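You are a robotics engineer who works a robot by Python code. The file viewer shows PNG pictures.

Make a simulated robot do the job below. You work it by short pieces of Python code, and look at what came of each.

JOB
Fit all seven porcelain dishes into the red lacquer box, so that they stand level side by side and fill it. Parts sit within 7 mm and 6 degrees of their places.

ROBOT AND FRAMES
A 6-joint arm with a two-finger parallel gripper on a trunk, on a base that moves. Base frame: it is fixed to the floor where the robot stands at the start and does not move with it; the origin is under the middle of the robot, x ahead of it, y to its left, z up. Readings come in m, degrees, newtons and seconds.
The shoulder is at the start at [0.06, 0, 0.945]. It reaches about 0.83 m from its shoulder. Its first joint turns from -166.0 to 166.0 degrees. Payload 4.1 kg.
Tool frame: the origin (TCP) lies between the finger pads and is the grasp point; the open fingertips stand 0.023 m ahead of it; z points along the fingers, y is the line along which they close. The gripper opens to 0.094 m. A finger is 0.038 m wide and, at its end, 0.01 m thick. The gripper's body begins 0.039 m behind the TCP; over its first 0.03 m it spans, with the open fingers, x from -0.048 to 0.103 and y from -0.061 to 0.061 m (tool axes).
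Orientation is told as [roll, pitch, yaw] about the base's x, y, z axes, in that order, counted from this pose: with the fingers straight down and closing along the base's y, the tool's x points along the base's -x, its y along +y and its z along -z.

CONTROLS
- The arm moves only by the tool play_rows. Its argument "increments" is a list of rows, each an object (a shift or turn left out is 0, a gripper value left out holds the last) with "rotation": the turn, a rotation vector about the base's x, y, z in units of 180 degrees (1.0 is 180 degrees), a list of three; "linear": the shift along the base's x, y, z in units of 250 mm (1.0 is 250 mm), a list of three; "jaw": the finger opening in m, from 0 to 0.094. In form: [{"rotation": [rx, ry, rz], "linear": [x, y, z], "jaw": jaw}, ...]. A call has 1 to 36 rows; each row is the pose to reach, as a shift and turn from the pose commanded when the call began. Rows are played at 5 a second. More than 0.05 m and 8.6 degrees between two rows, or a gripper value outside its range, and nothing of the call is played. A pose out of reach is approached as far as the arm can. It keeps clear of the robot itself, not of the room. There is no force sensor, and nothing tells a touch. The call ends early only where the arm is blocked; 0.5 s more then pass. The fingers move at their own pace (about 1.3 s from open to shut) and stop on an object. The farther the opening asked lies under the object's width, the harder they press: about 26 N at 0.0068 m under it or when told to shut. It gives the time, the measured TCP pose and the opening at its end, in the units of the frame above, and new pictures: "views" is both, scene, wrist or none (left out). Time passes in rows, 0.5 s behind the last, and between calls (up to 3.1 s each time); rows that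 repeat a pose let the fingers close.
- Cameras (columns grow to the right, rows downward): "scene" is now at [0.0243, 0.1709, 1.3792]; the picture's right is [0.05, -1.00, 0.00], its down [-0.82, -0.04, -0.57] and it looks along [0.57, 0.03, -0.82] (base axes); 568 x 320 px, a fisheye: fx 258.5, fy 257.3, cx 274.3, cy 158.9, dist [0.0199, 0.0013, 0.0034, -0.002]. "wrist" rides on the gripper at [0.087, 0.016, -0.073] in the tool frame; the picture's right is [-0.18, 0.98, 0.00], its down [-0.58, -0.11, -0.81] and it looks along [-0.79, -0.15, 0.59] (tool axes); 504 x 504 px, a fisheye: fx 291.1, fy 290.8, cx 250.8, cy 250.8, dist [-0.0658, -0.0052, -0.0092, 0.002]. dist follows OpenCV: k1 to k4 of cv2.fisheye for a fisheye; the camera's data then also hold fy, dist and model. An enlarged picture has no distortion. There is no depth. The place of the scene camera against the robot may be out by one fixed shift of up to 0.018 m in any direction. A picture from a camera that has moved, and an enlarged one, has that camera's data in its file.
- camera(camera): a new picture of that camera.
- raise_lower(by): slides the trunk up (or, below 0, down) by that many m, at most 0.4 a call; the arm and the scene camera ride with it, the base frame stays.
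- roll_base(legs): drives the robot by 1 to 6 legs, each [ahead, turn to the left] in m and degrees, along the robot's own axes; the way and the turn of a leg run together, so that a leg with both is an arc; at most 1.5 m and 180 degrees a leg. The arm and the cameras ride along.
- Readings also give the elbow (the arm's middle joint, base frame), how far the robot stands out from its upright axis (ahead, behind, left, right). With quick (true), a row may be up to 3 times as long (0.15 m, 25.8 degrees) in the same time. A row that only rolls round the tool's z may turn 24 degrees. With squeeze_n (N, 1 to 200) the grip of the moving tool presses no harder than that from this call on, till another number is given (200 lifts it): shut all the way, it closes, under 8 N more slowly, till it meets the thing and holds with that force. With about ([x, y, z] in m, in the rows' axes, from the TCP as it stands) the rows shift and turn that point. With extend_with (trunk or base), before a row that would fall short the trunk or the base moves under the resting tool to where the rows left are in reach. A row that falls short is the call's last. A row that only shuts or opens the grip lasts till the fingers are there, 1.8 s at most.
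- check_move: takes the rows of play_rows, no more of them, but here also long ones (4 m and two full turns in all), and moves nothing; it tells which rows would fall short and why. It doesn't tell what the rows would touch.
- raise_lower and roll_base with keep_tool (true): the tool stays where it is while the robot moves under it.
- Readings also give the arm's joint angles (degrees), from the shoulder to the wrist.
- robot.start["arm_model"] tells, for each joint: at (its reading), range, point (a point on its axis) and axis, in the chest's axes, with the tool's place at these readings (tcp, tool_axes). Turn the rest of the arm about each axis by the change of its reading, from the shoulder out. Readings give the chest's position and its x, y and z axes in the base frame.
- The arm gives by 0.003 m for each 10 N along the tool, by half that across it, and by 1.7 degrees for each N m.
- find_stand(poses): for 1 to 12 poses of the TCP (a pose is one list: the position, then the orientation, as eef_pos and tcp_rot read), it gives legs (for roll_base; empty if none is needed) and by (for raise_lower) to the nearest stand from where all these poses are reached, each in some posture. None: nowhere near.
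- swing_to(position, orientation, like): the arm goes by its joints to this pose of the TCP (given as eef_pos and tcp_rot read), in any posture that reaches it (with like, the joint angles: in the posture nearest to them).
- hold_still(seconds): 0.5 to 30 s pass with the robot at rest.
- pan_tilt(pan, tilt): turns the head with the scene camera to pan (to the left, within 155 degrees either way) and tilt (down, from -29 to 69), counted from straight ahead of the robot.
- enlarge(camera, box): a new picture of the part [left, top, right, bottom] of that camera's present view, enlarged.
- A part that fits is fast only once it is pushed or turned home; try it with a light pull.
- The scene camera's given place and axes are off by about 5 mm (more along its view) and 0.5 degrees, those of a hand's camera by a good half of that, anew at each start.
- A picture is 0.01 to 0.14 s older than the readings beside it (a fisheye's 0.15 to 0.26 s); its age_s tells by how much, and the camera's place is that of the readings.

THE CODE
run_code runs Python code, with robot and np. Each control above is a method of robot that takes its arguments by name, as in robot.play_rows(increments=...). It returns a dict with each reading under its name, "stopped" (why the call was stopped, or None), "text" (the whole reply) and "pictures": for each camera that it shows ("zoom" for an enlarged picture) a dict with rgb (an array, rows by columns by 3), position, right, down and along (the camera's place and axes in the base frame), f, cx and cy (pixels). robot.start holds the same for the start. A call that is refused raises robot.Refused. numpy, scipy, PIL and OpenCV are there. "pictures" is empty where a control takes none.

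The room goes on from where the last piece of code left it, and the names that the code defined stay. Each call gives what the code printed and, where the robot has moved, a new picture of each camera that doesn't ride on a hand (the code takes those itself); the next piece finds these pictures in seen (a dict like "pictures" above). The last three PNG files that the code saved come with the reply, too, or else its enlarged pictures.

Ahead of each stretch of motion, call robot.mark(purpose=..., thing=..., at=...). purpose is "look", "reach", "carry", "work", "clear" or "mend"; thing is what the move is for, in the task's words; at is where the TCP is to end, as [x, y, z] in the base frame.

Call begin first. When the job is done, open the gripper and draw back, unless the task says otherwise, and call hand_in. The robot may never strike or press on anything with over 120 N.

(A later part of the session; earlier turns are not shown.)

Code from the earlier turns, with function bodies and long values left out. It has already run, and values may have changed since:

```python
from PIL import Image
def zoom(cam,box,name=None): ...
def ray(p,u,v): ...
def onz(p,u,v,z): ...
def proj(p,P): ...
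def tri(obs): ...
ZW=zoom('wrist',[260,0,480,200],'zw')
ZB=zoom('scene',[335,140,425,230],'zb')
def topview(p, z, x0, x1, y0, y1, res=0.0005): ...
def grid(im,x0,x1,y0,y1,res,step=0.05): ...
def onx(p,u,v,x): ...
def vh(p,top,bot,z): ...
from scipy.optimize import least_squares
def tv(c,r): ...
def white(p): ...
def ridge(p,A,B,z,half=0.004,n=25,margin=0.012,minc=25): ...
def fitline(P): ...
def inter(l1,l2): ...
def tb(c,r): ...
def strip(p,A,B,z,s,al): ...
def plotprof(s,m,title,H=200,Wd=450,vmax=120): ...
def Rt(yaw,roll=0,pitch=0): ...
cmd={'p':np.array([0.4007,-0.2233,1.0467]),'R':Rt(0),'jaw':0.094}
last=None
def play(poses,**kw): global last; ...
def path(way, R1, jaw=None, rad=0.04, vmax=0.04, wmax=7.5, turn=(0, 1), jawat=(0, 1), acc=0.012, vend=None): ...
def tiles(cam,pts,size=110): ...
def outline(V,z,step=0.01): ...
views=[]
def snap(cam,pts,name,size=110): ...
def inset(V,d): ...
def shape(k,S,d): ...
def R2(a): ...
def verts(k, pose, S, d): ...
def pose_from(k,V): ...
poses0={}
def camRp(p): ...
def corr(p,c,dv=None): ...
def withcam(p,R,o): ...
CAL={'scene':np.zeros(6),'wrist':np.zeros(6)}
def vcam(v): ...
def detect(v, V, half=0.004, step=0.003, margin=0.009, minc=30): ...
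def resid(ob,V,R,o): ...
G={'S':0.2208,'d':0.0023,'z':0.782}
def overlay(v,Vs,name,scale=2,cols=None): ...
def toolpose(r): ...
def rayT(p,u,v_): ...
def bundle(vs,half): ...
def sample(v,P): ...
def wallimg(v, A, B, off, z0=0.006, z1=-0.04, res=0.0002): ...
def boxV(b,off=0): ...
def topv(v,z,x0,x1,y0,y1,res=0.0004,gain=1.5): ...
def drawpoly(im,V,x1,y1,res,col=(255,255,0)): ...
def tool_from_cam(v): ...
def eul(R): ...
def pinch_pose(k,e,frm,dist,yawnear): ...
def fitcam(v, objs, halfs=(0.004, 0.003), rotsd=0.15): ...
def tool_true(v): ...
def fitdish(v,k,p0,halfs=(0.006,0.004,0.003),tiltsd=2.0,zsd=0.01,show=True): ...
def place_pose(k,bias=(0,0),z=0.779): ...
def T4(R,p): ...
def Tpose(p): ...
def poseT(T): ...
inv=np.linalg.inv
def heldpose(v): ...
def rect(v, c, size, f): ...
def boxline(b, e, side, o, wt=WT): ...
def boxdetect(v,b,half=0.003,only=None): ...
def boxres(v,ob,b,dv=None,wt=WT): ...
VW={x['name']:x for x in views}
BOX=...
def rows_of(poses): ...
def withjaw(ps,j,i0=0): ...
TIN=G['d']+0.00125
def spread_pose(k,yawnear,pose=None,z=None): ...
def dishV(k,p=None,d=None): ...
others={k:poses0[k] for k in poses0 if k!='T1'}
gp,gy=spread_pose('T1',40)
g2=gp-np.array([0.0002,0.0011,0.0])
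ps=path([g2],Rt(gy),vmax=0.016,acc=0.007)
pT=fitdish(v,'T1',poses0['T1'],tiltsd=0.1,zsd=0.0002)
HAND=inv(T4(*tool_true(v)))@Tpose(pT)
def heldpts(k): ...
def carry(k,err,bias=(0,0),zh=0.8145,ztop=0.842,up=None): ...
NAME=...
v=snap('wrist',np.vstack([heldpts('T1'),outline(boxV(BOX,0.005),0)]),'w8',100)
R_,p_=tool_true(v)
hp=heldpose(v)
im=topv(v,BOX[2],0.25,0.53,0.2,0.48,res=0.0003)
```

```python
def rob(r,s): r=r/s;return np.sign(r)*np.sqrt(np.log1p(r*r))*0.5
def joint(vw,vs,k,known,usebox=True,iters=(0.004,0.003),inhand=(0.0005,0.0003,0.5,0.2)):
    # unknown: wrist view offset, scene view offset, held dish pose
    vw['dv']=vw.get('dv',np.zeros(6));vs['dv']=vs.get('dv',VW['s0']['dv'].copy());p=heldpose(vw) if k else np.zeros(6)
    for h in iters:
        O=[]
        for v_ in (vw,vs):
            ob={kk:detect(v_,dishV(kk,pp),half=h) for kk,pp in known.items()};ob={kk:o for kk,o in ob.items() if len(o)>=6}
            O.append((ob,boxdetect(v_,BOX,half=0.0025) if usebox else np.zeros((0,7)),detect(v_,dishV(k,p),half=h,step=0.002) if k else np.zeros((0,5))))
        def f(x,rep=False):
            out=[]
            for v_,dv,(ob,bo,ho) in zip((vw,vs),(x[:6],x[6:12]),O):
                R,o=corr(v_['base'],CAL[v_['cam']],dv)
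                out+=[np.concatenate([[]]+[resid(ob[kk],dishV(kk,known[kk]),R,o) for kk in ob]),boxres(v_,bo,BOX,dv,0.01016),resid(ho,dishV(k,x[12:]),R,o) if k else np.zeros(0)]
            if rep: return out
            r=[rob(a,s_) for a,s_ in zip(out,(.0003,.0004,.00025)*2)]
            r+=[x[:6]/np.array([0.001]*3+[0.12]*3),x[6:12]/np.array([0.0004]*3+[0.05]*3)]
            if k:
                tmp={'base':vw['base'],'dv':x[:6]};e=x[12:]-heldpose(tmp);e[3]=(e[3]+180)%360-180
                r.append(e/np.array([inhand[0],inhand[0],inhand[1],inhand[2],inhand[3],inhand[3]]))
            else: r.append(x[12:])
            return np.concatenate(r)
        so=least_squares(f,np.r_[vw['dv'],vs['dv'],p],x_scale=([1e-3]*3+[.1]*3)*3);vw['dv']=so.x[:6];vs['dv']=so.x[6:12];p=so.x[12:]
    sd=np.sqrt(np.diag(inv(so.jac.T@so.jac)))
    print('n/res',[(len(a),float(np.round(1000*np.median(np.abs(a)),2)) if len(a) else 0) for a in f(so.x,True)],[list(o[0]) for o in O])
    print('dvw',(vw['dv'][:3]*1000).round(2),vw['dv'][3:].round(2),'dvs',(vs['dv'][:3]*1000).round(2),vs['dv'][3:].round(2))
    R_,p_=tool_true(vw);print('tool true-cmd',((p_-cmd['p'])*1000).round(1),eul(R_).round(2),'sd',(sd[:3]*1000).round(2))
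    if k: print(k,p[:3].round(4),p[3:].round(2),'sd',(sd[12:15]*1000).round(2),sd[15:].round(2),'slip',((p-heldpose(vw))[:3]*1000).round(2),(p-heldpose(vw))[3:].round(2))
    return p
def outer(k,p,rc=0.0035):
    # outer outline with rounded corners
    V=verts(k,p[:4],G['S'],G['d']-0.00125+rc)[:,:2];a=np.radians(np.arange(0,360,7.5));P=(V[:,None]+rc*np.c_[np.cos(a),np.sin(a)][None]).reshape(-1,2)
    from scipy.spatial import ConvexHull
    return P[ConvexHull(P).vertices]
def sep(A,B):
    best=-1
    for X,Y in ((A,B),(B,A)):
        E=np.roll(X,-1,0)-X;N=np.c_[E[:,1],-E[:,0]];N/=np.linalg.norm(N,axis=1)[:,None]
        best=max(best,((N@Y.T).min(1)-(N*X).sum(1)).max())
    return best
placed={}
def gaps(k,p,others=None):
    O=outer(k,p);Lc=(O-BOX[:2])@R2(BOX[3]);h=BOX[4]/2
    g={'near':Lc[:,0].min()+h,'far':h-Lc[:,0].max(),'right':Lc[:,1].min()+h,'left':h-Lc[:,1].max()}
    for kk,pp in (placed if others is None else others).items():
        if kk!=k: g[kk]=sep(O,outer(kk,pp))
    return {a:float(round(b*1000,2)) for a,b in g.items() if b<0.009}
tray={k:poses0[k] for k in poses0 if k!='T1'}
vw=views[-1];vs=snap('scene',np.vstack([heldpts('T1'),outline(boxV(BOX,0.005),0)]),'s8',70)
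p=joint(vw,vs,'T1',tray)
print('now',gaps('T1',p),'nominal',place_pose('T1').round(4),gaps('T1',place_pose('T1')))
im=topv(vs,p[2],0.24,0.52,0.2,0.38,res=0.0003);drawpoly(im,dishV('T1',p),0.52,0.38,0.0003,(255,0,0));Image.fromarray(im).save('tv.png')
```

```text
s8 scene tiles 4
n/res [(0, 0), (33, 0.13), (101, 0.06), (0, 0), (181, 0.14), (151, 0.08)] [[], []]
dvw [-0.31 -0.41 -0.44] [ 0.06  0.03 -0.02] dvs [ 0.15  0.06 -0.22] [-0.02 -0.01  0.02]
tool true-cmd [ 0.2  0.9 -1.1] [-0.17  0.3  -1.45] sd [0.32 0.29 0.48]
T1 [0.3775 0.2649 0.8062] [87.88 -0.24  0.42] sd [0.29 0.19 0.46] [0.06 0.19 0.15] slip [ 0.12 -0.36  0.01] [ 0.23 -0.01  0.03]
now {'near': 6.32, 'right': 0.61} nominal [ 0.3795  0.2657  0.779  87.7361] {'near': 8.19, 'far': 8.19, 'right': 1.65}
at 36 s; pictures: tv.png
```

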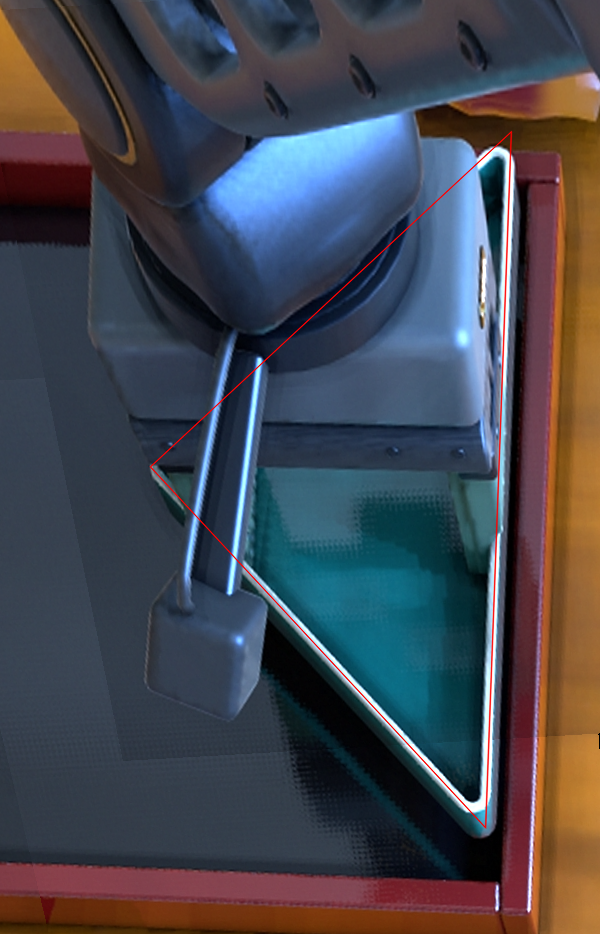

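```python
def lower(k,p,tgt,zrim=0.7785,tilt=True):
    # move the tool so that the held dish goes from p to tgt
    goal=np.r_[tgt[:2],zrim,tgt[3],0,0] if tilt else np.r_[tgt[:2],zrim,tgt[3],p[4],p[5]]
    D=Tpose(goal)@inv(Tpose(p));Tn=D@T4(cmd['R'],cmd['p']);e=Tn[:3,3];R1=Tn[:3,:3];z0=cmd['p'][2]
    print('shift mm',((e-cmd['p'])*1000).round(2),'rot',eul(R1).round(2))
    dz=z0-e[2];ps=[(np.r_[e[:2],z0-f_*dz],R1,cmd['jaw']) for f_ in (0.07,0.2,0.38,0.58,0.77,0.92,1.0)]
    robot.mark(purpose='carry',thing=NAME[k],at=e.round(4).tolist())
    return play(ps)
def check(k,name,known):
    vw=snap('wrist',np.vstack([heldpts(k),outline(boxV(BOX,0.005),0)]+[outline(dishV(kk,pp),0) for kk,pp in known.items()]),'w'+name,110)
    vs=snap('scene',np.vstack([heldpts(k),outline(boxV(BOX,0.005),0)]),'s'+name,75)
    p=joint(vw,vs,k,known);print('gaps',gaps(k,p))
    overlay(vw,[dishV(k,p),boxV(BOX)]+[dishV(kk,pp) for kk,pp in known.items()],'ov',cols=[(255,0,0),(255,255,0)]+[(255,0,255)]*7)
    return p
tgt=place_pose('T1',(0,-0.0006))
r=lower('T1',p,tgt)
p=check('T1','9',{})
print(tgt)
```

```text
shift mm [  1.91   0.09 -27.67] rot [ 0.25 -0.42 -1.51]
rows 7 t 38.1 stopped None pos [0.3771, 0.2742, 0.7884] err mm [-1.2  0.4  1.6] rot [0.2, -0.2, -1.4] cmd [ 0.25 -0.42 -1.51] gap 0.0656 chest [-0.0, 0.0006, 0.9451] j [-40.6, 28.0, 0.0, 112.9, 0.1, 38.7, 42.0]
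w9 wrist tiles 10
s9 scene tiles 4
n/res [(0, 0), (25, 0.23), (114, 0.07), (0, 0), (195, 0.16), (143, 0.06)] [[], []]
dvw [0.57 0.65 0.43] [-0.01  0.02 -0.02] dvs [-0.05 -0.07  0.02] [-0.01 -0.    0.02]
tool true-cmd [0.3 0.3 0.3] [ 0.18 -0.16 -1.49] sd [0.29 0.28 0.4 ]
T1 [0.3797 0.2646 0.7798] [87.88  0.    0.08] sd [0.24 0.16 0.35] [0.06 0.19 0.15] slip [ 0.25 -0.29 -0.02] [ 0.27 -0.1   0.15]
gaps {'near': 8.58, 'far': 7.81, 'right': 0.34}
[ 0.37943825  0.26505868  0.779      87.73608064]
at 42 s; pictures: scene, ov.png
```

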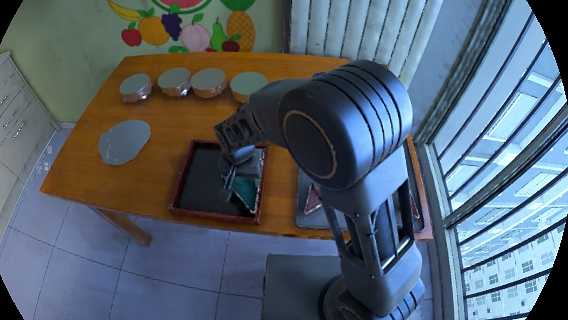

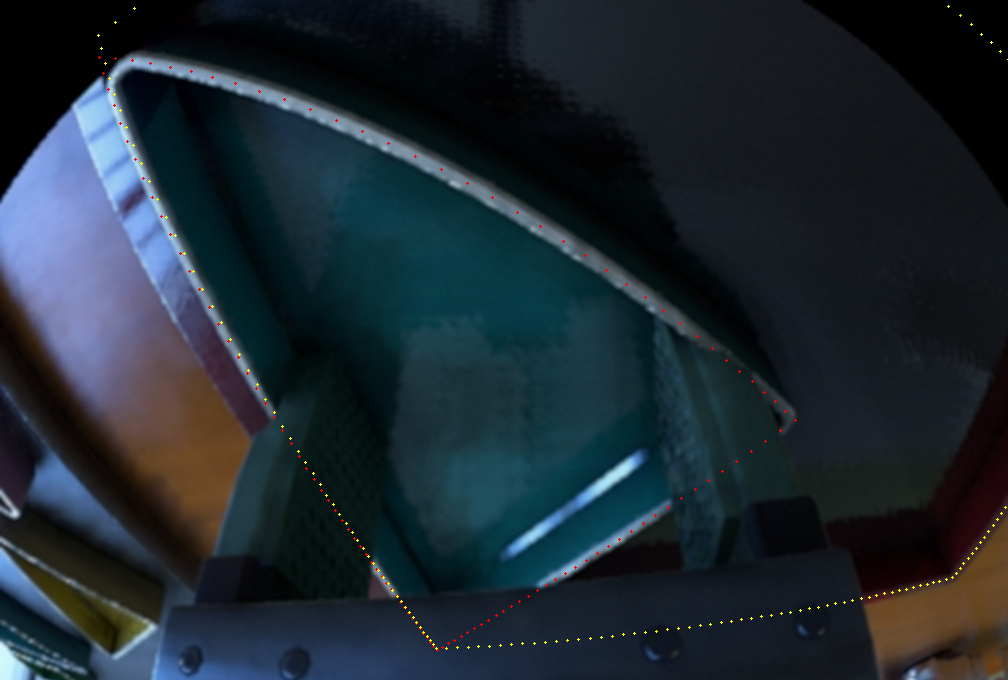

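```python
placed['T1']=p[:4].copy();tray.pop('T1',None)
def spread_pose(k,yawnear,pose=None):
    p=poses0[k] if pose is None else pose;yaw=p[3]-90;off=0
    if k[0] in 'TMS':
        V=shape(k,G['S'],TIN);off=(V[1,0]+V[0,0]-0.017)/2
    if k[0]=='P': yaw=p[3]
    per=90 if k=='Q' else 180
    yaw=(yaw-yawnear+per/2)%per-per/2+yawnear
    c=p[:2]+R2(p[3])@[off,0];return np.array([c[0],c[1],p[2]+0.0085]),yaw
GAP={'T':0.0652,'M':0.033,'S':0.0102,'P':0.027,'Q':0.050}
PRE={'T':0.045,'M':0.014,'S':0.0,'P':0.008,'Q':0.030}
def go_next(kprev,k,yawnear,err,zend=None,ztop=0.845):
    gp,gy=spread_pose(k,yawnear);g2=gp-np.array(err);print('grip',gp.round(4),round(gy,2))
    if zend: g2[2]=zend
    p0=cmd['p'].copy()
    robot.mark(purpose='clear',thing=NAME[kprev],at=[round(p0[0],4),round(p0[1],4),0.815])
    play([(p0,cmd['R'],PRE[kprev[0]])])
    ps=path([np.r_[p0[:2],ztop],np.r_[g2[:2],ztop],g2],Rt(gy),rad=[(ztop-p0[2]-0.026,0.07),(0.08,ztop-0.812 if not zend else ztop-zend-0.004)],vmax=0.042,acc=0.010,turn=(0.07,0.85),wmax=8.2,vend=(0.015,0.012))
    i0=[i for i,q in enumerate(ps) if q[0][2]>0.82][0]+1;ps=withjaw(ps,PRE[k[0]],i0)
    c=robot.check_move(increments=rows_of(ps))['text'];assert c.startswith('every'),c
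    robot.mark(purpose='reach',thing=NAME[k],at=gp.round(4).tolist())
    return play(ps)
def look_tray(k,name):
    v=snap('wrist',np.vstack([outline(dishV(kk),0) for kk in tray]),'w'+name,110)
    oth={kk:pp for kk,pp in tray.items() if kk!=k}
    return v,oth
def spread(k,name):
    global HAND
    r=play([(cmd['p'],cmd['R'],GAP[k[0]]+0.010)])
    v,oth=look_tray(k,name)
    if oth: fitcam(v,oth,halfs=(0.006,0.004,0.003))
    R_,p_=tool_true(v);print('true-cmd',((p_-cmd['p'])*1000).round(1),eul(R_).round(2))
    pT=fitdish(v,k,poses0[k],tiltsd=0.15,zsd=0.001);print('was',poses0[k].round(4))
    HAND=inv(T4(*tool_true(v)))@Tpose(pT)
    print('inner wall in tool',(verts(k,[0,0,0,0],G['S'],TIN)@HAND[:3,:3].T+HAND[:3,3]).round(4).tolist())
    overlay(v,[dishV(k,pT)]+[dishV(kk) for kk in oth],'ov');return pT
r=go_next('T1','T2',20,(0.0005,0.0005,-0.0005))
pT=spread('T2','10')
```

```text
grip [ 0.4664 -0.1402  0.7813] 17.74
rows 1 t 43.1 stopped None pos [0.3802, 0.2731, 0.7869] err mm [ 1.9 -0.7  0.1] rot [0.1, -0.2, -1.5] cmd [ 0.25 -0.42 -1.51] gap 0.0442 chest [0.0002, 0.0007, 0.9449] j [-40.7, 28.1, 0.0, 112.9, -0.1, 38.8, 42.3]
rows 17 t 46.9 stopped None pos [0.4649, -0.1416, 0.7813] err mm [-1.  -0.9 -0.5] rot [-0.2, 0.0, 17.9] cmd [ 0.    0.   17.74] gap 0.0446 chest [0.0002, 0.0006, 0.9449] j [19.3, 30.0, 0.0, 110.9, -0.1, 39.0, -37.1]
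rows 1 t 52.1 stopped None pos [0.4649, -0.1418, 0.7813] err mm [-1.  -1.1 -0.5] rot [-0.2, 0.0, 17.9] cmd [ 0.    0.   17.74] gap 0.0645 chest [0.0002, 0.0006, 0.9449] j [19.3, 30.0, 0.0, 110.9, -0.1, 39.0, -37.1]
w10 wrist tiles 9
dv [-0.22 -0.12 -0.56] [-0.01 -0.01  0.  ] {'M': (41, 0.046), 'P': (22, 0.045)}
true-cmd [-2.3 -1.4 -0.8] [-0.1   0.05 17.82]
T2 pose [ 0.4632 -0.134   0.7735] [-70.95  -0.04   0.01] sd [0.16 0.13 0.17] [0.14 0.15 0.15] n [25 33 46] res 0.019
was [  0.4636  -0.1316   0.7728 -72.263 ]
inner wall in tool [[-0.0036, -0.0604, 0.0075], [-0.1028, 0.0432, 0.0073], [0.1, 0.0388, 0.0075]]
at 54 s; pictures: scene, ov.png
```

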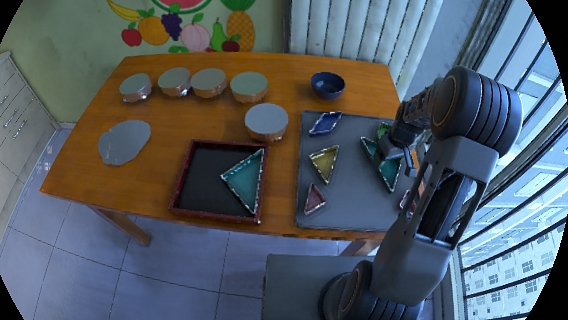

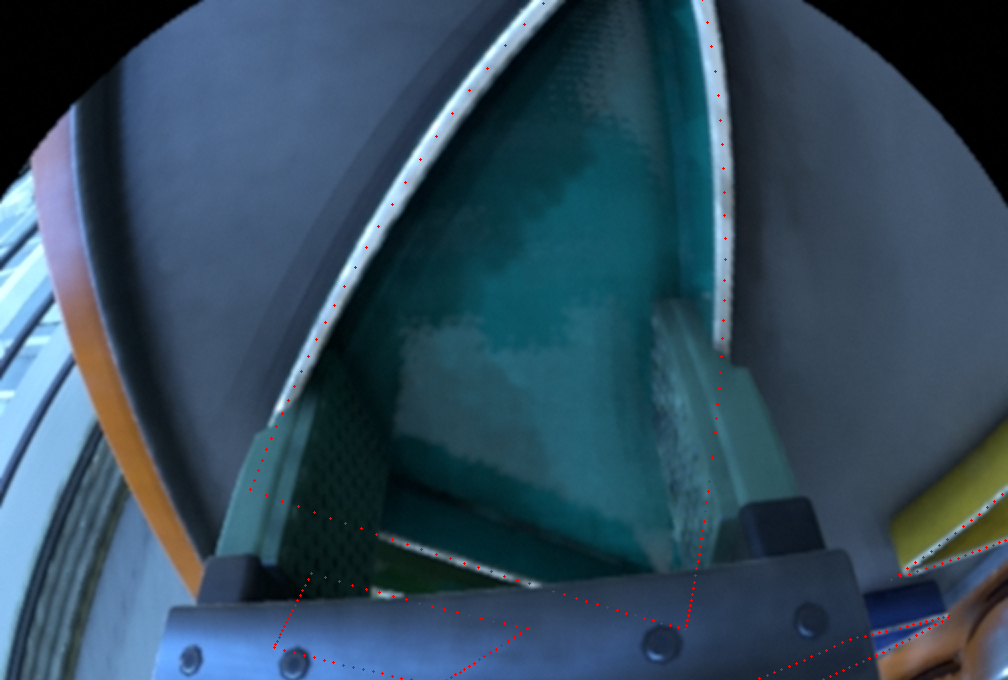

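```python
def survey(name,keys,zsd=0.0003,refit_box=True):
    global BOX
    vs=snap('scene',np.vstack([outline(boxV(BOX,0.005),0)]+[outline(dishV(k,placed[k]),0) for k in keys]),'s'+name,70)
    vs['dv']=VW['s0']['dv'].copy()
    ob=boxdetect(vs,BOX,half=0.003)
    so=least_squares(lambda x:rob(boxres(vs,ob,np.r_[x[0],x[1],BOX[2],x[2],BOX[4]],None,0.01016),0.0003),BOX[[0,1,3]],x_scale=[1e-3,1e-3,.1])
    print('box moved',((so.x[:2]-BOX[:2])*1000).round(2),round(so.x[2]-BOX[3],2),'n',len(ob))
    # a shift of the whole picture is taken as camera reading noise unless it is large
    d=so.x[:2]-BOX[:2]
    if np.linalg.norm(d)>0.0006 or abs(so.x[2]-BOX[3])>0.25: BOX[[0,1,3]]=so.x;print('BOX updated',BOX)
    else: vs['dv'][:2]-=d
    for k in keys:
        p0=placed[k].copy();p0[2]=ZB;placed[k]=fitdish(vs,k,p0,halfs=(0.0022,0.0019,0.0019) if len(placed)>1 else (0.004,0.003),tiltsd=0.05,zsd=0.00005)[:4]
    for k in keys: print(k,'gaps',gaps(k,placed[k]),'off nominal',((placed[k][:2]-place_pose(k)[:2])@R2(BOX[3])*1000).round(2),round((placed[k][3]-place_pose(k)[3]+45)%90-45,2))
    im=topv(vs,ZB,0.25,0.52,0.205,0.475,res=0.0003,gain=1.2)
    Image.fromarray(im).save('tv.png');return vs
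ZB=0.7796
vs=survey('10',['T1'])
```

```text
s10 scene tiles 4
box moved [-0.02  0.26] -0.02 n 262
T1 pose [0.3793 0.2659 0.7796] [88.24 -0.    0.03] sd [0.08 0.05 0.05] [0.05 0.05 0.05] n [67 98 67] res 0.067
T1 gaps {'near': 8.29, 'far': 8.1, 'right': 1.01} off nominal [-0.19  0.23] 0.51
at 57 s; pictures: tv.png
```

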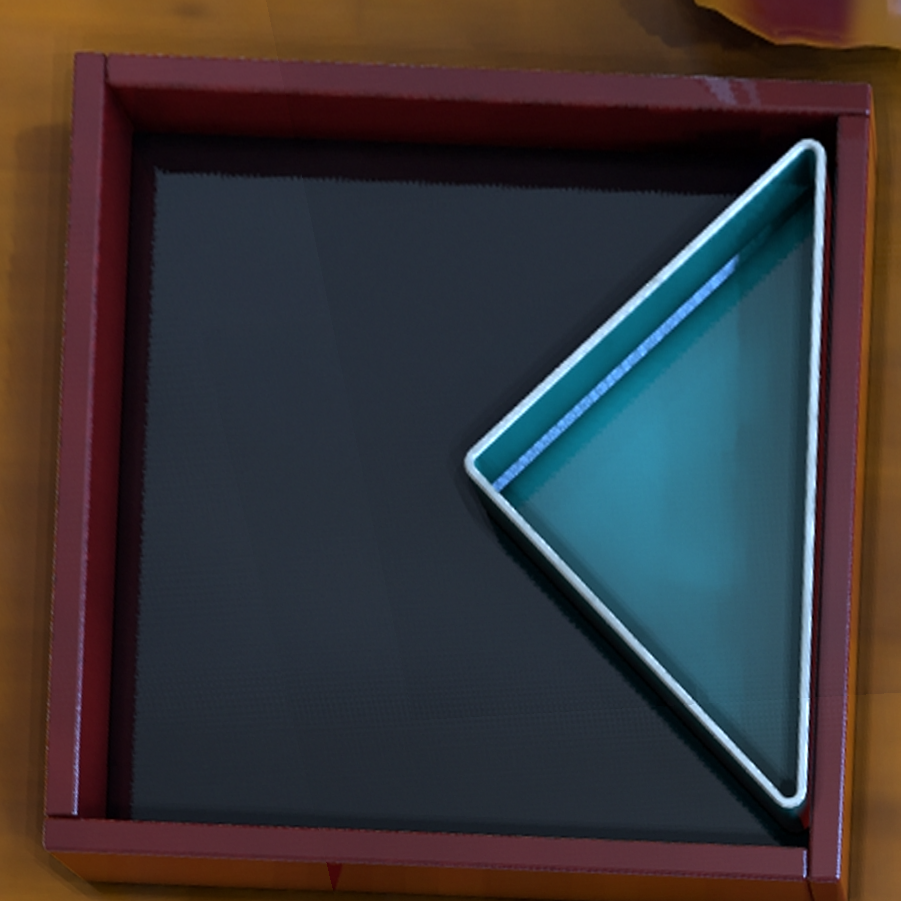

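```python
tray.pop('T2',None)
r=carry('T2',(0.0005,0.001),zh=0.8165)
p=check('T2','11',placed)
print('nominal',place_pose('T2'),gaps('T2',place_pose('T2')))
```

```text
target [0.3167 0.3394 0.7865] [-0.07  0.03 86.51]
rows 20 t 63.6 stopped None pos [0.3156, 0.3398, 0.8154] err mm [-0.6  1.4 -1.1] rot [-0.2, -0.1, 86.4] cmd [ 0.    0.   86.51] gap 0.0647 chest [0.0003, 0.0008, 0.9449] j [-53.0, 25.2, 0.0, 111.3, -0.1, 43.3, -33.4]
w11 wrist tiles 12
s11 scene tiles 4
n/res [(115, 0.03), (57, 0.3), (99, 0.03), (91, 0.21), (153, 0.25), (154, 0.04)] [['T1'], ['T1']]
dvw [-0.29 -0.48 -0.57] [-0.    0.12  0.1 ] dvs [ 0.05  0.08 -0.19] [-0.02  0.01  0.02]
tool true-cmd [-0.6  0.6 -0.7] [-0.08 -0.09 86.56] sd [0.17 0.19 0.24]
T2 [0.3075 0.3411 0.8083] [-2.52  0.16 -0.07] sd [0.14 0.13 0.22] [0.07 0.15 0.16] slip [-0.41 -0.49 -0.05] [-0.31  0.05 -0.06]
gaps {'near': -0.22, 'right': 7.39, 'left': 8.99, 'T1': 1.68}
nominal [ 0.30893896  0.34198675  0.779      -2.26391936] {'near': 1.65, 'right': 8.19, 'left': 8.19, 'T1': 1.55}
at 68 s; pictures: scene, ov.png
```

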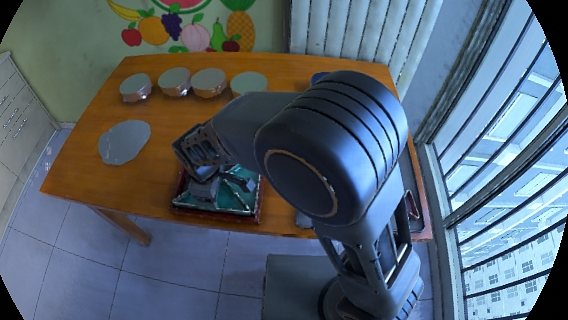

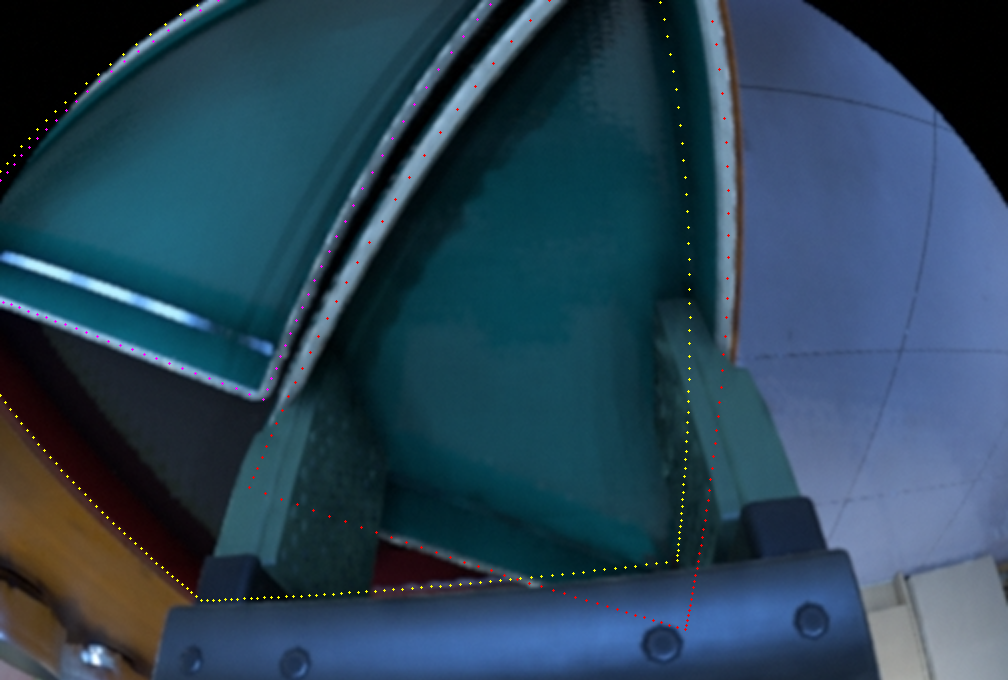

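```python
tgt=place_pose('T2',(-0.0003,0.0));tgt[3]+=0.1;print(gaps('T2',tgt))
r=lower('T2',p,tgt,zrim=0.7788)
p=check('T2','12',placed);print(tgt)
```

```text
{'near': 1.17, 'right': 8.13, 'left': 8.25, 'T1': 1.84}
shift mm [  1.18   0.98 -29.49] rot [ 0.06  0.17 86.86]
rows 7 t 69.3 stopped None pos [0.3174, 0.3403, 0.7868] err mm [ 0.   0.9 -0.2] rot [-0.1, 0.1, 86.8] cmd [ 0.06  0.17 86.86] gap 0.0652 chest [0.0002, 0.0007, 0.945] j [-52.9, 29.1, 0.0, 111.0, 0.0, 39.9, -33.9]
w12 wrist tiles 10
s12 scene tiles 4
n/res [(64, 0.05), (30, 0.15), (105, 0.03), (69, 0.1), (120, 0.29), (152, 0.04)] [['T1'], ['T1']]
dvw [ 0.23 -0.27 -1.61] [-0.    0.06  0.01] dvs [ 0.03  0.02 -0.07] [-0.01 -0.    0.01]
tool true-cmd [0.5 0.5 0.4] [ 0.04  0.11 86.82] sd [0.2  0.22 0.28]
T2 [0.3097 0.342  0.7799] [-2.33 -0.07  0.11] sd [0.16 0.15 0.27] [0.08 0.16 0.18] slip [-0.44 -0.36 -0.12] [-0.38  0.01 -0.01]
gaps {'near': 2.27, 'right': 8.31, 'left': 8.07, 'T1': 1.02}
[ 0.30863919  0.3419986   0.779      -2.16391936]
at 73 s; pictures: scene, ov.png
```

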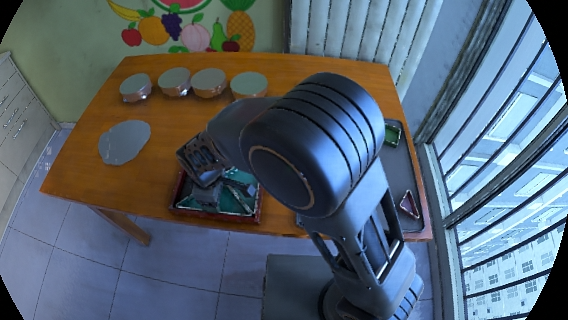

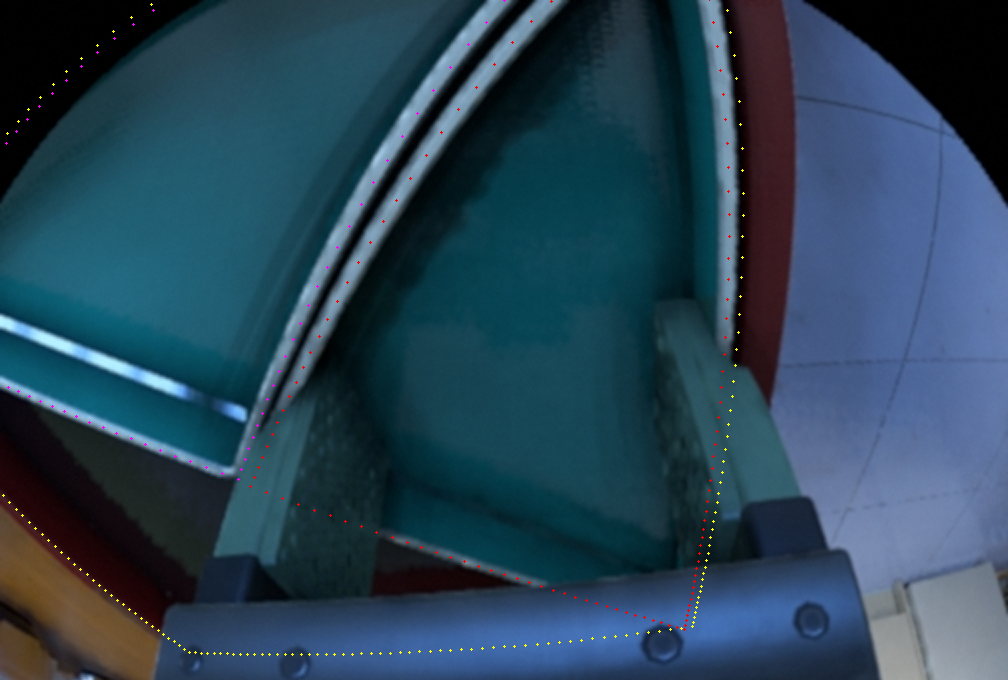

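```python
print('wall foot',onz(robot.start['pictures']['scene'],425,170,0).round(2),onz(robot.start['pictures']['scene'],440,260,0).round(2))
e=cmd['p']+np.array([-0.0012,0,0.0004])
r=play([(e,cmd['R'],cmd['jaw'])])
placed['T2']=p[:4].copy();placed['T2'][0]-=0.001
r=go_next('T2','Q',68,(-0.001,-0.001,-0.0005))
pT=spread('Q','13')
vs=survey('13',['T1','T2'])
```

```text
wall foot [ 0.95 -0.85  0.  ] [ 0.3 -0.8  0. ]
rows 1 t 75.1 stopped None pos [0.3167, 0.3399, 0.7872] err mm [ 0.5  0.5 -0.2] rot [-0.2, 0.0, 86.8] cmd [ 0.06  0.17 86.86] gap 0.0652 chest [0.0002, 0.0007, 0.9449] j [-53.0, 29.0, 0.0, 111.2, -0.1, 39.7, -33.7]
grip [ 0.5743 -0.1711  0.7813] 67.68
rows 1 t 76.5 stopped None pos [0.3177, 0.3401, 0.7879] err mm [1.5 0.7 0.5] rot [-0.2, 0.1, 86.8] cmd [ 0.06  0.17 86.86] gap 0.0454 chest [0.0002, 0.0007, 0.9449] j [-53.0, 29.0, 0.0, 111.3, -0.2, 39.7, -33.7]
rows 21 t 81.0 stopped None pos [0.5746, -0.1711, 0.7829] err mm [-0.7 -1.   1.1] rot [0.0, 0.3, 67.9] cmd [ 0.    0.   67.68] gap 0.0303 chest [0.0002, 0.0006, 0.9449] j [18.3, 46.6, 0.0, 80.4, -0.2, 53.1, -86.1]
rows 1 t 86.2 stopped None pos [0.5747, -0.1711, 0.7829] err mm [-0.6 -1.   1.1] rot [0.0, 0.2, 67.6] cmd [ 0.    0.   67.68] gap 0.0517 chest [0.0002, 0.0006, 0.9449] j [18.3, 46.6, 0.0, 80.4, -0.2, 53.1, -85.8]
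w13 wrist tiles 5
dv [ 1.03  0.08 -1.05] [-0.04 -0.04 -0.02] {'M': (48, 0.028)}
true-cmd [-0.2 -1.  -0.1] [-0.01  0.16 67.69]
Q pose [ 0.575  -0.1719  0.7737] [-111.72    0.08   -0.02] sd [0.21 0.24 0.24] [0.33 0.13 0.15] n [ 8 26  8 24] res 0.091
was [   0.5743   -0.1711    0.7728 -112.3211]
inner wall in tool [[-0.0342, 0.0355, 0.0079], [0.0365, 0.0348, 0.0082], [0.0357, -0.0359, 0.0082], [-0.035, -0.0352, 0.0079]]
s13 scene tiles 6
box moved [0.08 0.16] -0.02 n 258
T1 pose [0.3793 0.2659 0.7796] [88.21 -0.01  0.04] sd [0.09 0.05 0.05] [0.05 0.05 0.05] n [67 97 66] res 0.112
T2 pose [0.3081 0.3415 0.7796] [-2.6  -0.01  0.02] sd [0.05 0.08 0.05] [0.05 0.05 0.05] n [67 97 66] res 0.062
T1 gaps {'near': 8.24, 'far': 8.14, 'right': 1.1, 'T2': 1.5} off nominal [-0.21  0.27] 0.47
T2 gaps {'near': 0.22, 'right': 7.86, 'left': 8.53, 'T1': 1.5} off nominal [-0.86 -0.52] -0.33
at 91 s; pictures: scene, ov.png, tv.png
```

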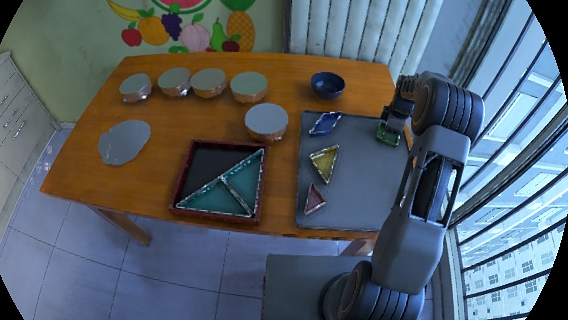

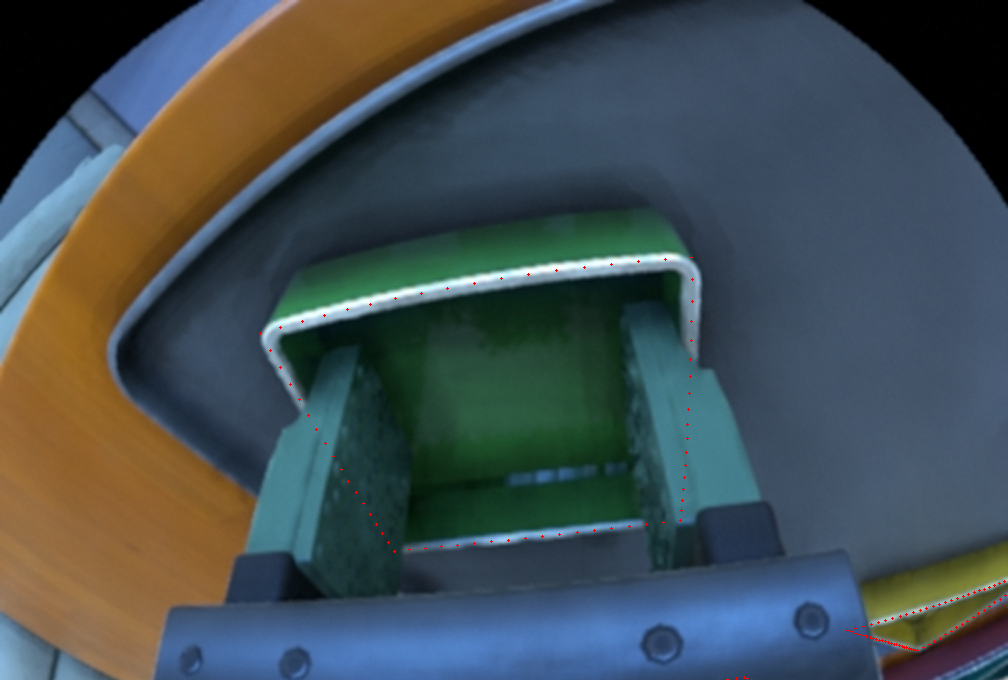

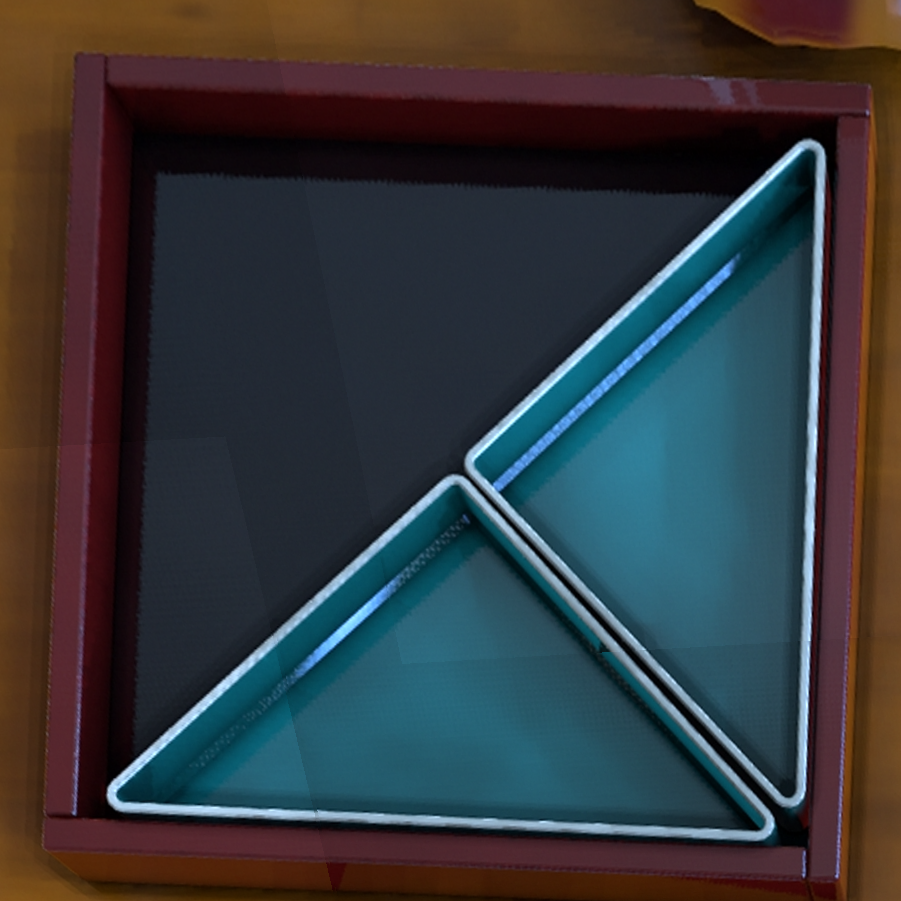

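```python
qs=withcam(VW['s0']['base'],*vcam(VW['s0']));qw=withcam(ZW,*vcam(VW['w0']))
X,e_=tri([(qs,266.5,118.5),(qw,352,398)]);print('bowl top',X.round(3),e_, 'near edge',onz(qs,267,135,X[2]).round(3))
tray.pop('Q',None)
zt=max(0.842,X[2]+0.045);print(zt)
r=carry('Q',(0.0005,0.0008),zh=0.8165,ztop=min(zt,0.86))
p=check('Q','14',placed)
print('nominal',place_pose('Q'),gaps('Q',place_pose('Q')))
```

```text
bowl top [0.568 0.227 0.811] [np.float64(0.001494511806719537), np.float64(0.001494511806719613)] near edge [0.505 0.221 0.811]
0.855694580310376
target [0.4379 0.3376 0.787 ] [-0.02  0.24 42.14]
rows 21 t 97.3 stopped None pos [0.4368, 0.3369, 0.8159] err mm [-0.6  0.1 -0.6] rot [0.0, 0.1, 42.0] cmd [ 0.    0.   42.14] gap 0.0517 chest [0.0003, 0.0008, 0.9449] j [-41.8, 37.2, 0.0, 90.7, 0.0, 52.2, -0.3]
w14 wrist tiles 11
s14 scene tiles 4
n/res [(146, 0.05), (97, 0.16), (67, 0.16), (301, 0.08), (193, 0.45), (24, 0.23)] [['T1', 'T2'], ['T1', 'T2']]
dvw [ 0.75 -1.21  0.21] [ 0.01 -0.   -0.02] dvs [-0.18  0.05  0.03] [-0.04 -0.02  0.06]
tool true-cmd [ 0.1  0.3 -0.3] [ 0.04  0.17 42.18] sd [0.19 0.16 0.14]
Q [0.4374 0.3365 0.8082] [-137.57    0.11   -0.01] sd [0.22 0.19 0.22] [0.31 0.17 0.18] slip [ 0.29  0.11 -0.01] [-0.34  0.02  0.01]
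gaps {'far': 3.61, 'T1': 1.54, 'T2': 6.92}
nominal [   0.43743406    0.3369069     0.779      -137.26391936] {'far': 3.56, 'T1': 2.04, 'T2': 6.98}
at 101 s; pictures: scene, ov.png
```

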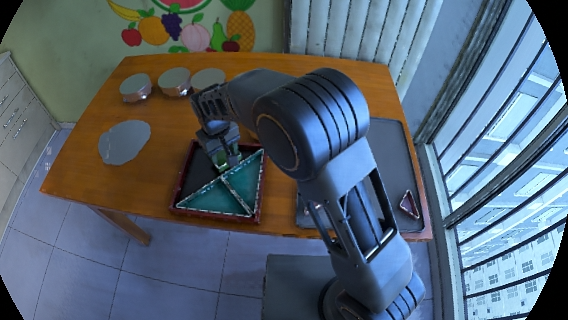

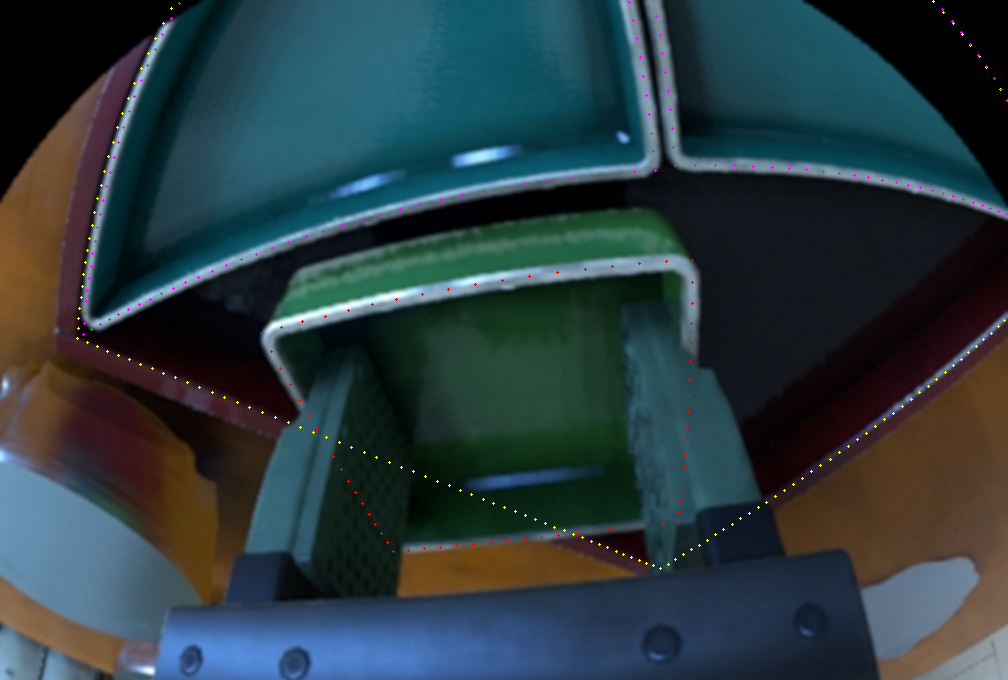

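```python
tgt=place_pose('Q',(0.0,-0.0001));print(gaps('Q',tgt))
r=lower('Q',p,tgt,zrim=0.7790)
p=check('Q','15',placed);print(tgt)
```

```text
{'far': 3.56, 'T1': 1.97, 'T2': 6.97}
shift mm [  0.06   0.32 -29.2 ] rot [-0.08  0.08 42.45]
rows 7 t 102.9 stopped None pos [0.4367, 0.3372, 0.7885] err mm [-0.7  0.1  1.2] rot [0.0, 0.0, 42.7] cmd [-0.08  0.08 42.45] gap 0.0517 chest [-0.0001, 0.0005, 0.9451] j [-41.8, 40.3, 0.0, 90.9, 0.0, 49.0, -0.9]
w15 wrist tiles 13
s15 scene tiles 5
n/res [(128, 0.03), (67, 0.18), (65, 0.09), (283, 0.09), (186, 0.49), (21, 0.13)] [['T1', 'T2'], ['T1', 'T2']]
dvw [ 0.64  0.13 -0.55] [-0.06  0.07 -0.06] dvs [-0.08  0.12 -0.08] [-0.03 -0.02  0.05]
tool true-cmd [0.4 0.5 0.6] [ 0.08  0.24 42.66] sd [0.17 0.16 0.14]
Q [0.4378 0.3371 0.7798] [-137.26    0.05    0.15] sd [0.23 0.18 0.23] [0.28 0.18 0.19] slip [ 0.39  0.2  -0.01] [-0.51 -0.03  0.08]
gaps {'far': 3.25, 'T1': 2.43, 'T2': 7.31}
[   0.43743011    0.33680698    0.779      -137.26391936]
at 107 s; pictures: scene, ov.png
```

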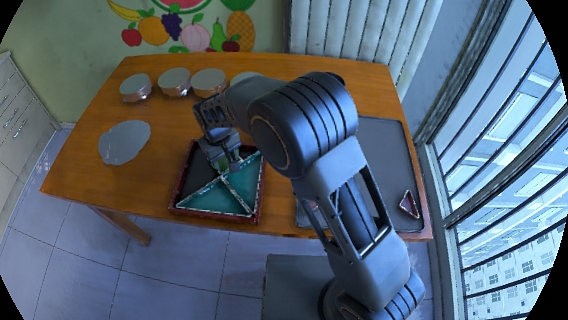

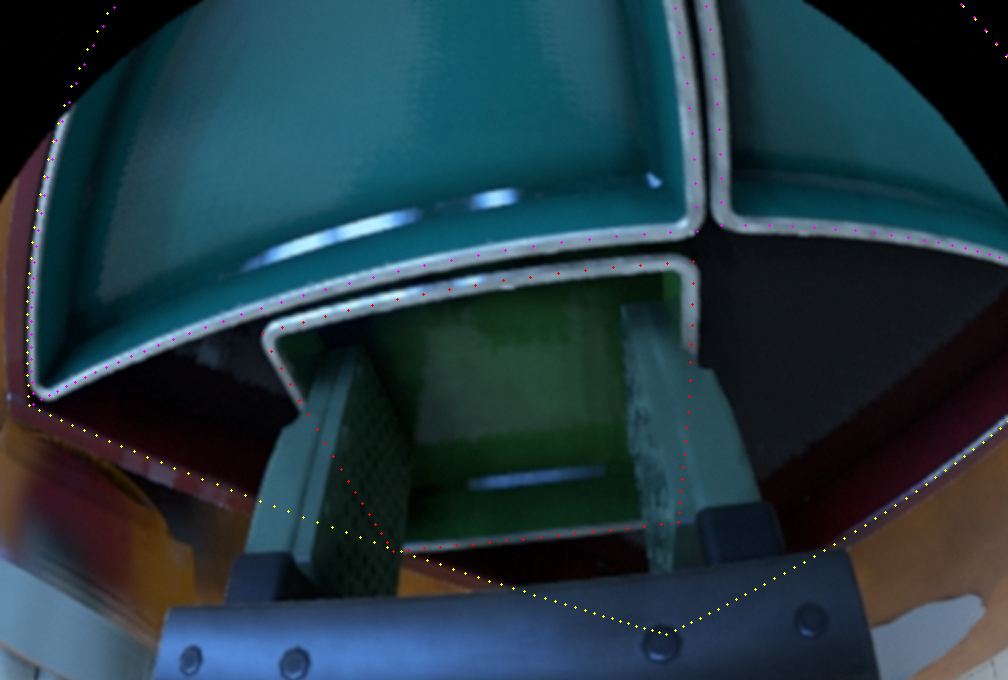

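```python
placed['Q']=p[:4].copy()
r=go_next('Q','M',-17,(-0.0005,-0.0005,-0.0003),ztop=0.84)
pT=spread('M','16')
vs=survey('16',['T1','T2','Q'])
```

```text
grip [0.4528 0.0537 0.7813] -17.31
rows 1 t 108.5 stopped None pos [0.4384, 0.3371, 0.7868] err mm [ 1.   0.  -0.5] rot [0.0, -0.1, 42.7] cmd [-0.08  0.08 42.45] gap 0.0302 chest [0.0001, 0.0006, 0.9449] j [-41.8, 40.4, 0.0, 90.9, 0.0, 48.7, -0.9]
rows 16 t 112.1 stopped None pos [0.4538, 0.0548, 0.7825] err mm [0.5 0.6 0.9] rot [0.1, -0.1, -17.2] cmd [  0.     0.   -17.31] gap 0.0141 chest [0.0002, 0.0007, 0.9449] j [-8.0, 25.8, 0.0, 117.9, -0.1, 36.2, 25.2]
rows 1 t 117.3 stopped None pos [0.4537, 0.055, 0.7824] err mm [0.4 0.8 0.8] rot [0.1, -0.1, -17.2] cmd [  0.     0.   -17.31] gap 0.033 chest [0.0002, 0.0007, 0.9449] j [-8.0, 25.8, 0.0, 117.9, -0.1, 36.2, 25.3]
w16 wrist tiles 6
Traceback (most recent call last):
  File "code40", line 3, in <module>
    pT=spread('M','16')
  File "code33", line 31, in spread
    if oth: fitcam(v,oth,halfs=(0.006,0.004,0.003))
            ~~~~~~^^^^^^^^^^^^^^^^^^^^^^^^^^^^^^^^^
  File "code20", line 9, in fitcam
    v['dv']=least_squares(f,v['dv'],x_scale=[1e-3]*3+[.1]*3).x
            ~~~~~~~~~~~~~^^^^^^^^^^^^^^^^^^^^^^^^^^^^^^^^^^^
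  File "code20", line 7, in f
    R,o=corr(v['base'],CAL[v['cam']],x);r=np.concatenate([resid(obs[k],Vs[k],R,o) for k in obs])/0.00025
                                          ~~~~~~~~~~~~~~^^^^^^^^^^^^^^^^^^^^^^^^^^^^^^^^^^^^^^^^
ValueError: need at least one array to concatenate
at 119 s; pictures: scene, 330_zoom.png, 331_zoom.png, 332_zoom.png
```

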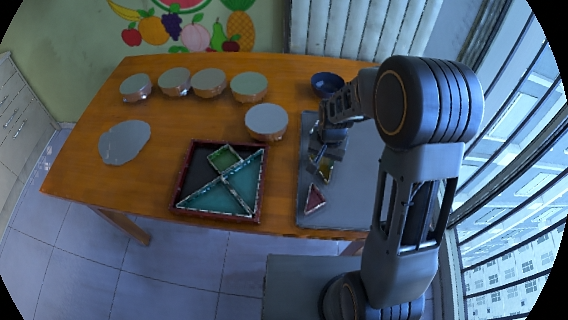

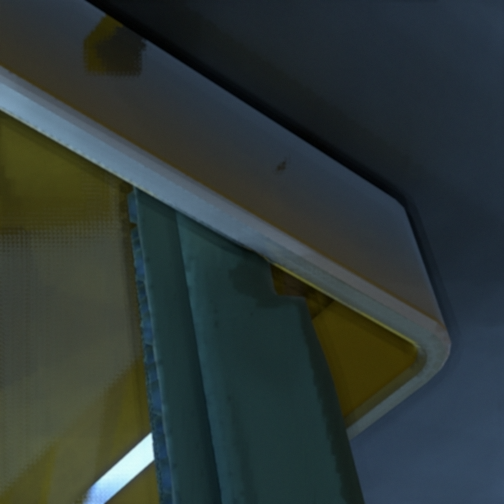

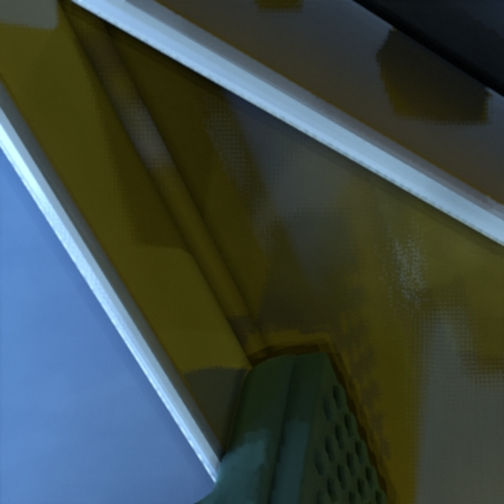

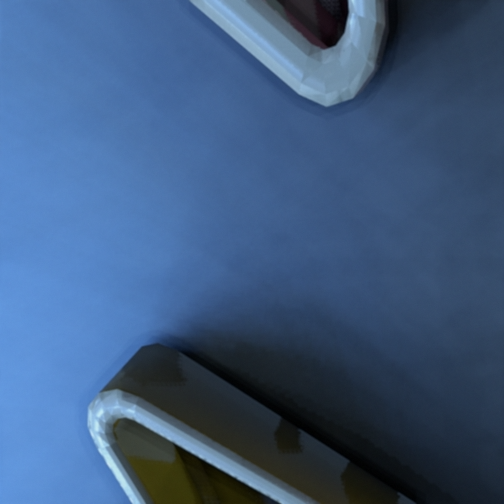

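```python
def inhand(v,k):
    global HAND
    oth={kk:pp for kk,pp in tray.items() if kk!=k}
    try: fitcam(v,oth,halfs=(0.006,0.004,0.003))
    except ValueError:
        R_,p_=tool_from_cam(v);v['dv']=np.r_[(np.array(last['eef_pos'])+cmd['p']-2*p_)/3,0,0,0]
    R_,p_=tool_true(v);print('true-cmd',((p_-cmd['p'])*1000).round(1),eul(R_).round(2))
    pT=fitdish(v,k,poses0[k],tiltsd=0.15,zsd=0.001);print('was',poses0[k].round(4))
    HAND=inv(T4(*tool_true(v)))@Tpose(pT)
    print('inner wall in tool',(verts(k,[0,0,0,0],G['S'],TIN)@HAND[:3,:3].T+HAND[:3,3]).round(4).tolist())
    overlay(v,[dishV(k,pT)]+[dishV(kk) for kk in oth],'ov');return pT
def spread(k,name):
    play([(cmd['p'],cmd['R'],GAP[k[0]]+0.010)])
    v,oth=look_tray(k,name);return inhand(v,k)
pT=inhand(views[-1],'M')
vs=survey('16',['T1','T2','Q'])
```

```text
true-cmd [-0.   0.7  0.6] [ -0.04  -0.09 -17.12]
M pose [0.4513 0.0512 0.7733] [75.73 -0.03  0.  ] sd [0.23 0.15 0.26] [0.16 0.14 0.15] n [42 26 18] res 0.087
was [ 0.4516  0.0502  0.7728 72.6887]
inner wall in tool [[0.0031, 0.0427, 0.009], [0.0688, -0.0299, 0.0089], [-0.0694, -0.023, 0.0091]]
s16 scene tiles 5
box moved [0.05 0.12] -0.02 n 256
T1 pose [0.3792 0.266  0.7796] [88.22 -0.01  0.04] sd [0.09 0.05 0.05] [0.05 0.05 0.05] n [67 97 66] res 0.127
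T2 pose [0.308  0.3416 0.7796] [-2.58 -0.01  0.02] sd [0.05 0.08 0.05] [0.05 0.05 0.05] n [67 97 66] res 0.068
Q pose [0.438  0.3373 0.7796] [-137.44   -0.      0.01] sd [0.09 0.08 0.05] [0.19 0.05 0.05] n [30 30 30 30] res 0.06
T1 gaps {'near': 8.19, 'far': 8.2, 'right': 1.14, 'T2': 1.46, 'Q': 2.61} off nominal [-0.28  0.33] 0.49
T2 gaps {'near': 0.21, 'right': 7.9, 'left': 8.48, 'T1': 1.46, 'Q': 7.61} off nominal [-0.89 -0.47] -0.32
Q gaps {'far': 3.01, 'T1': 2.61, 'T2': 7.61} off nominal [0.55 0.41] -0.18
at 122 s; pictures: ov.png, tv.png
```

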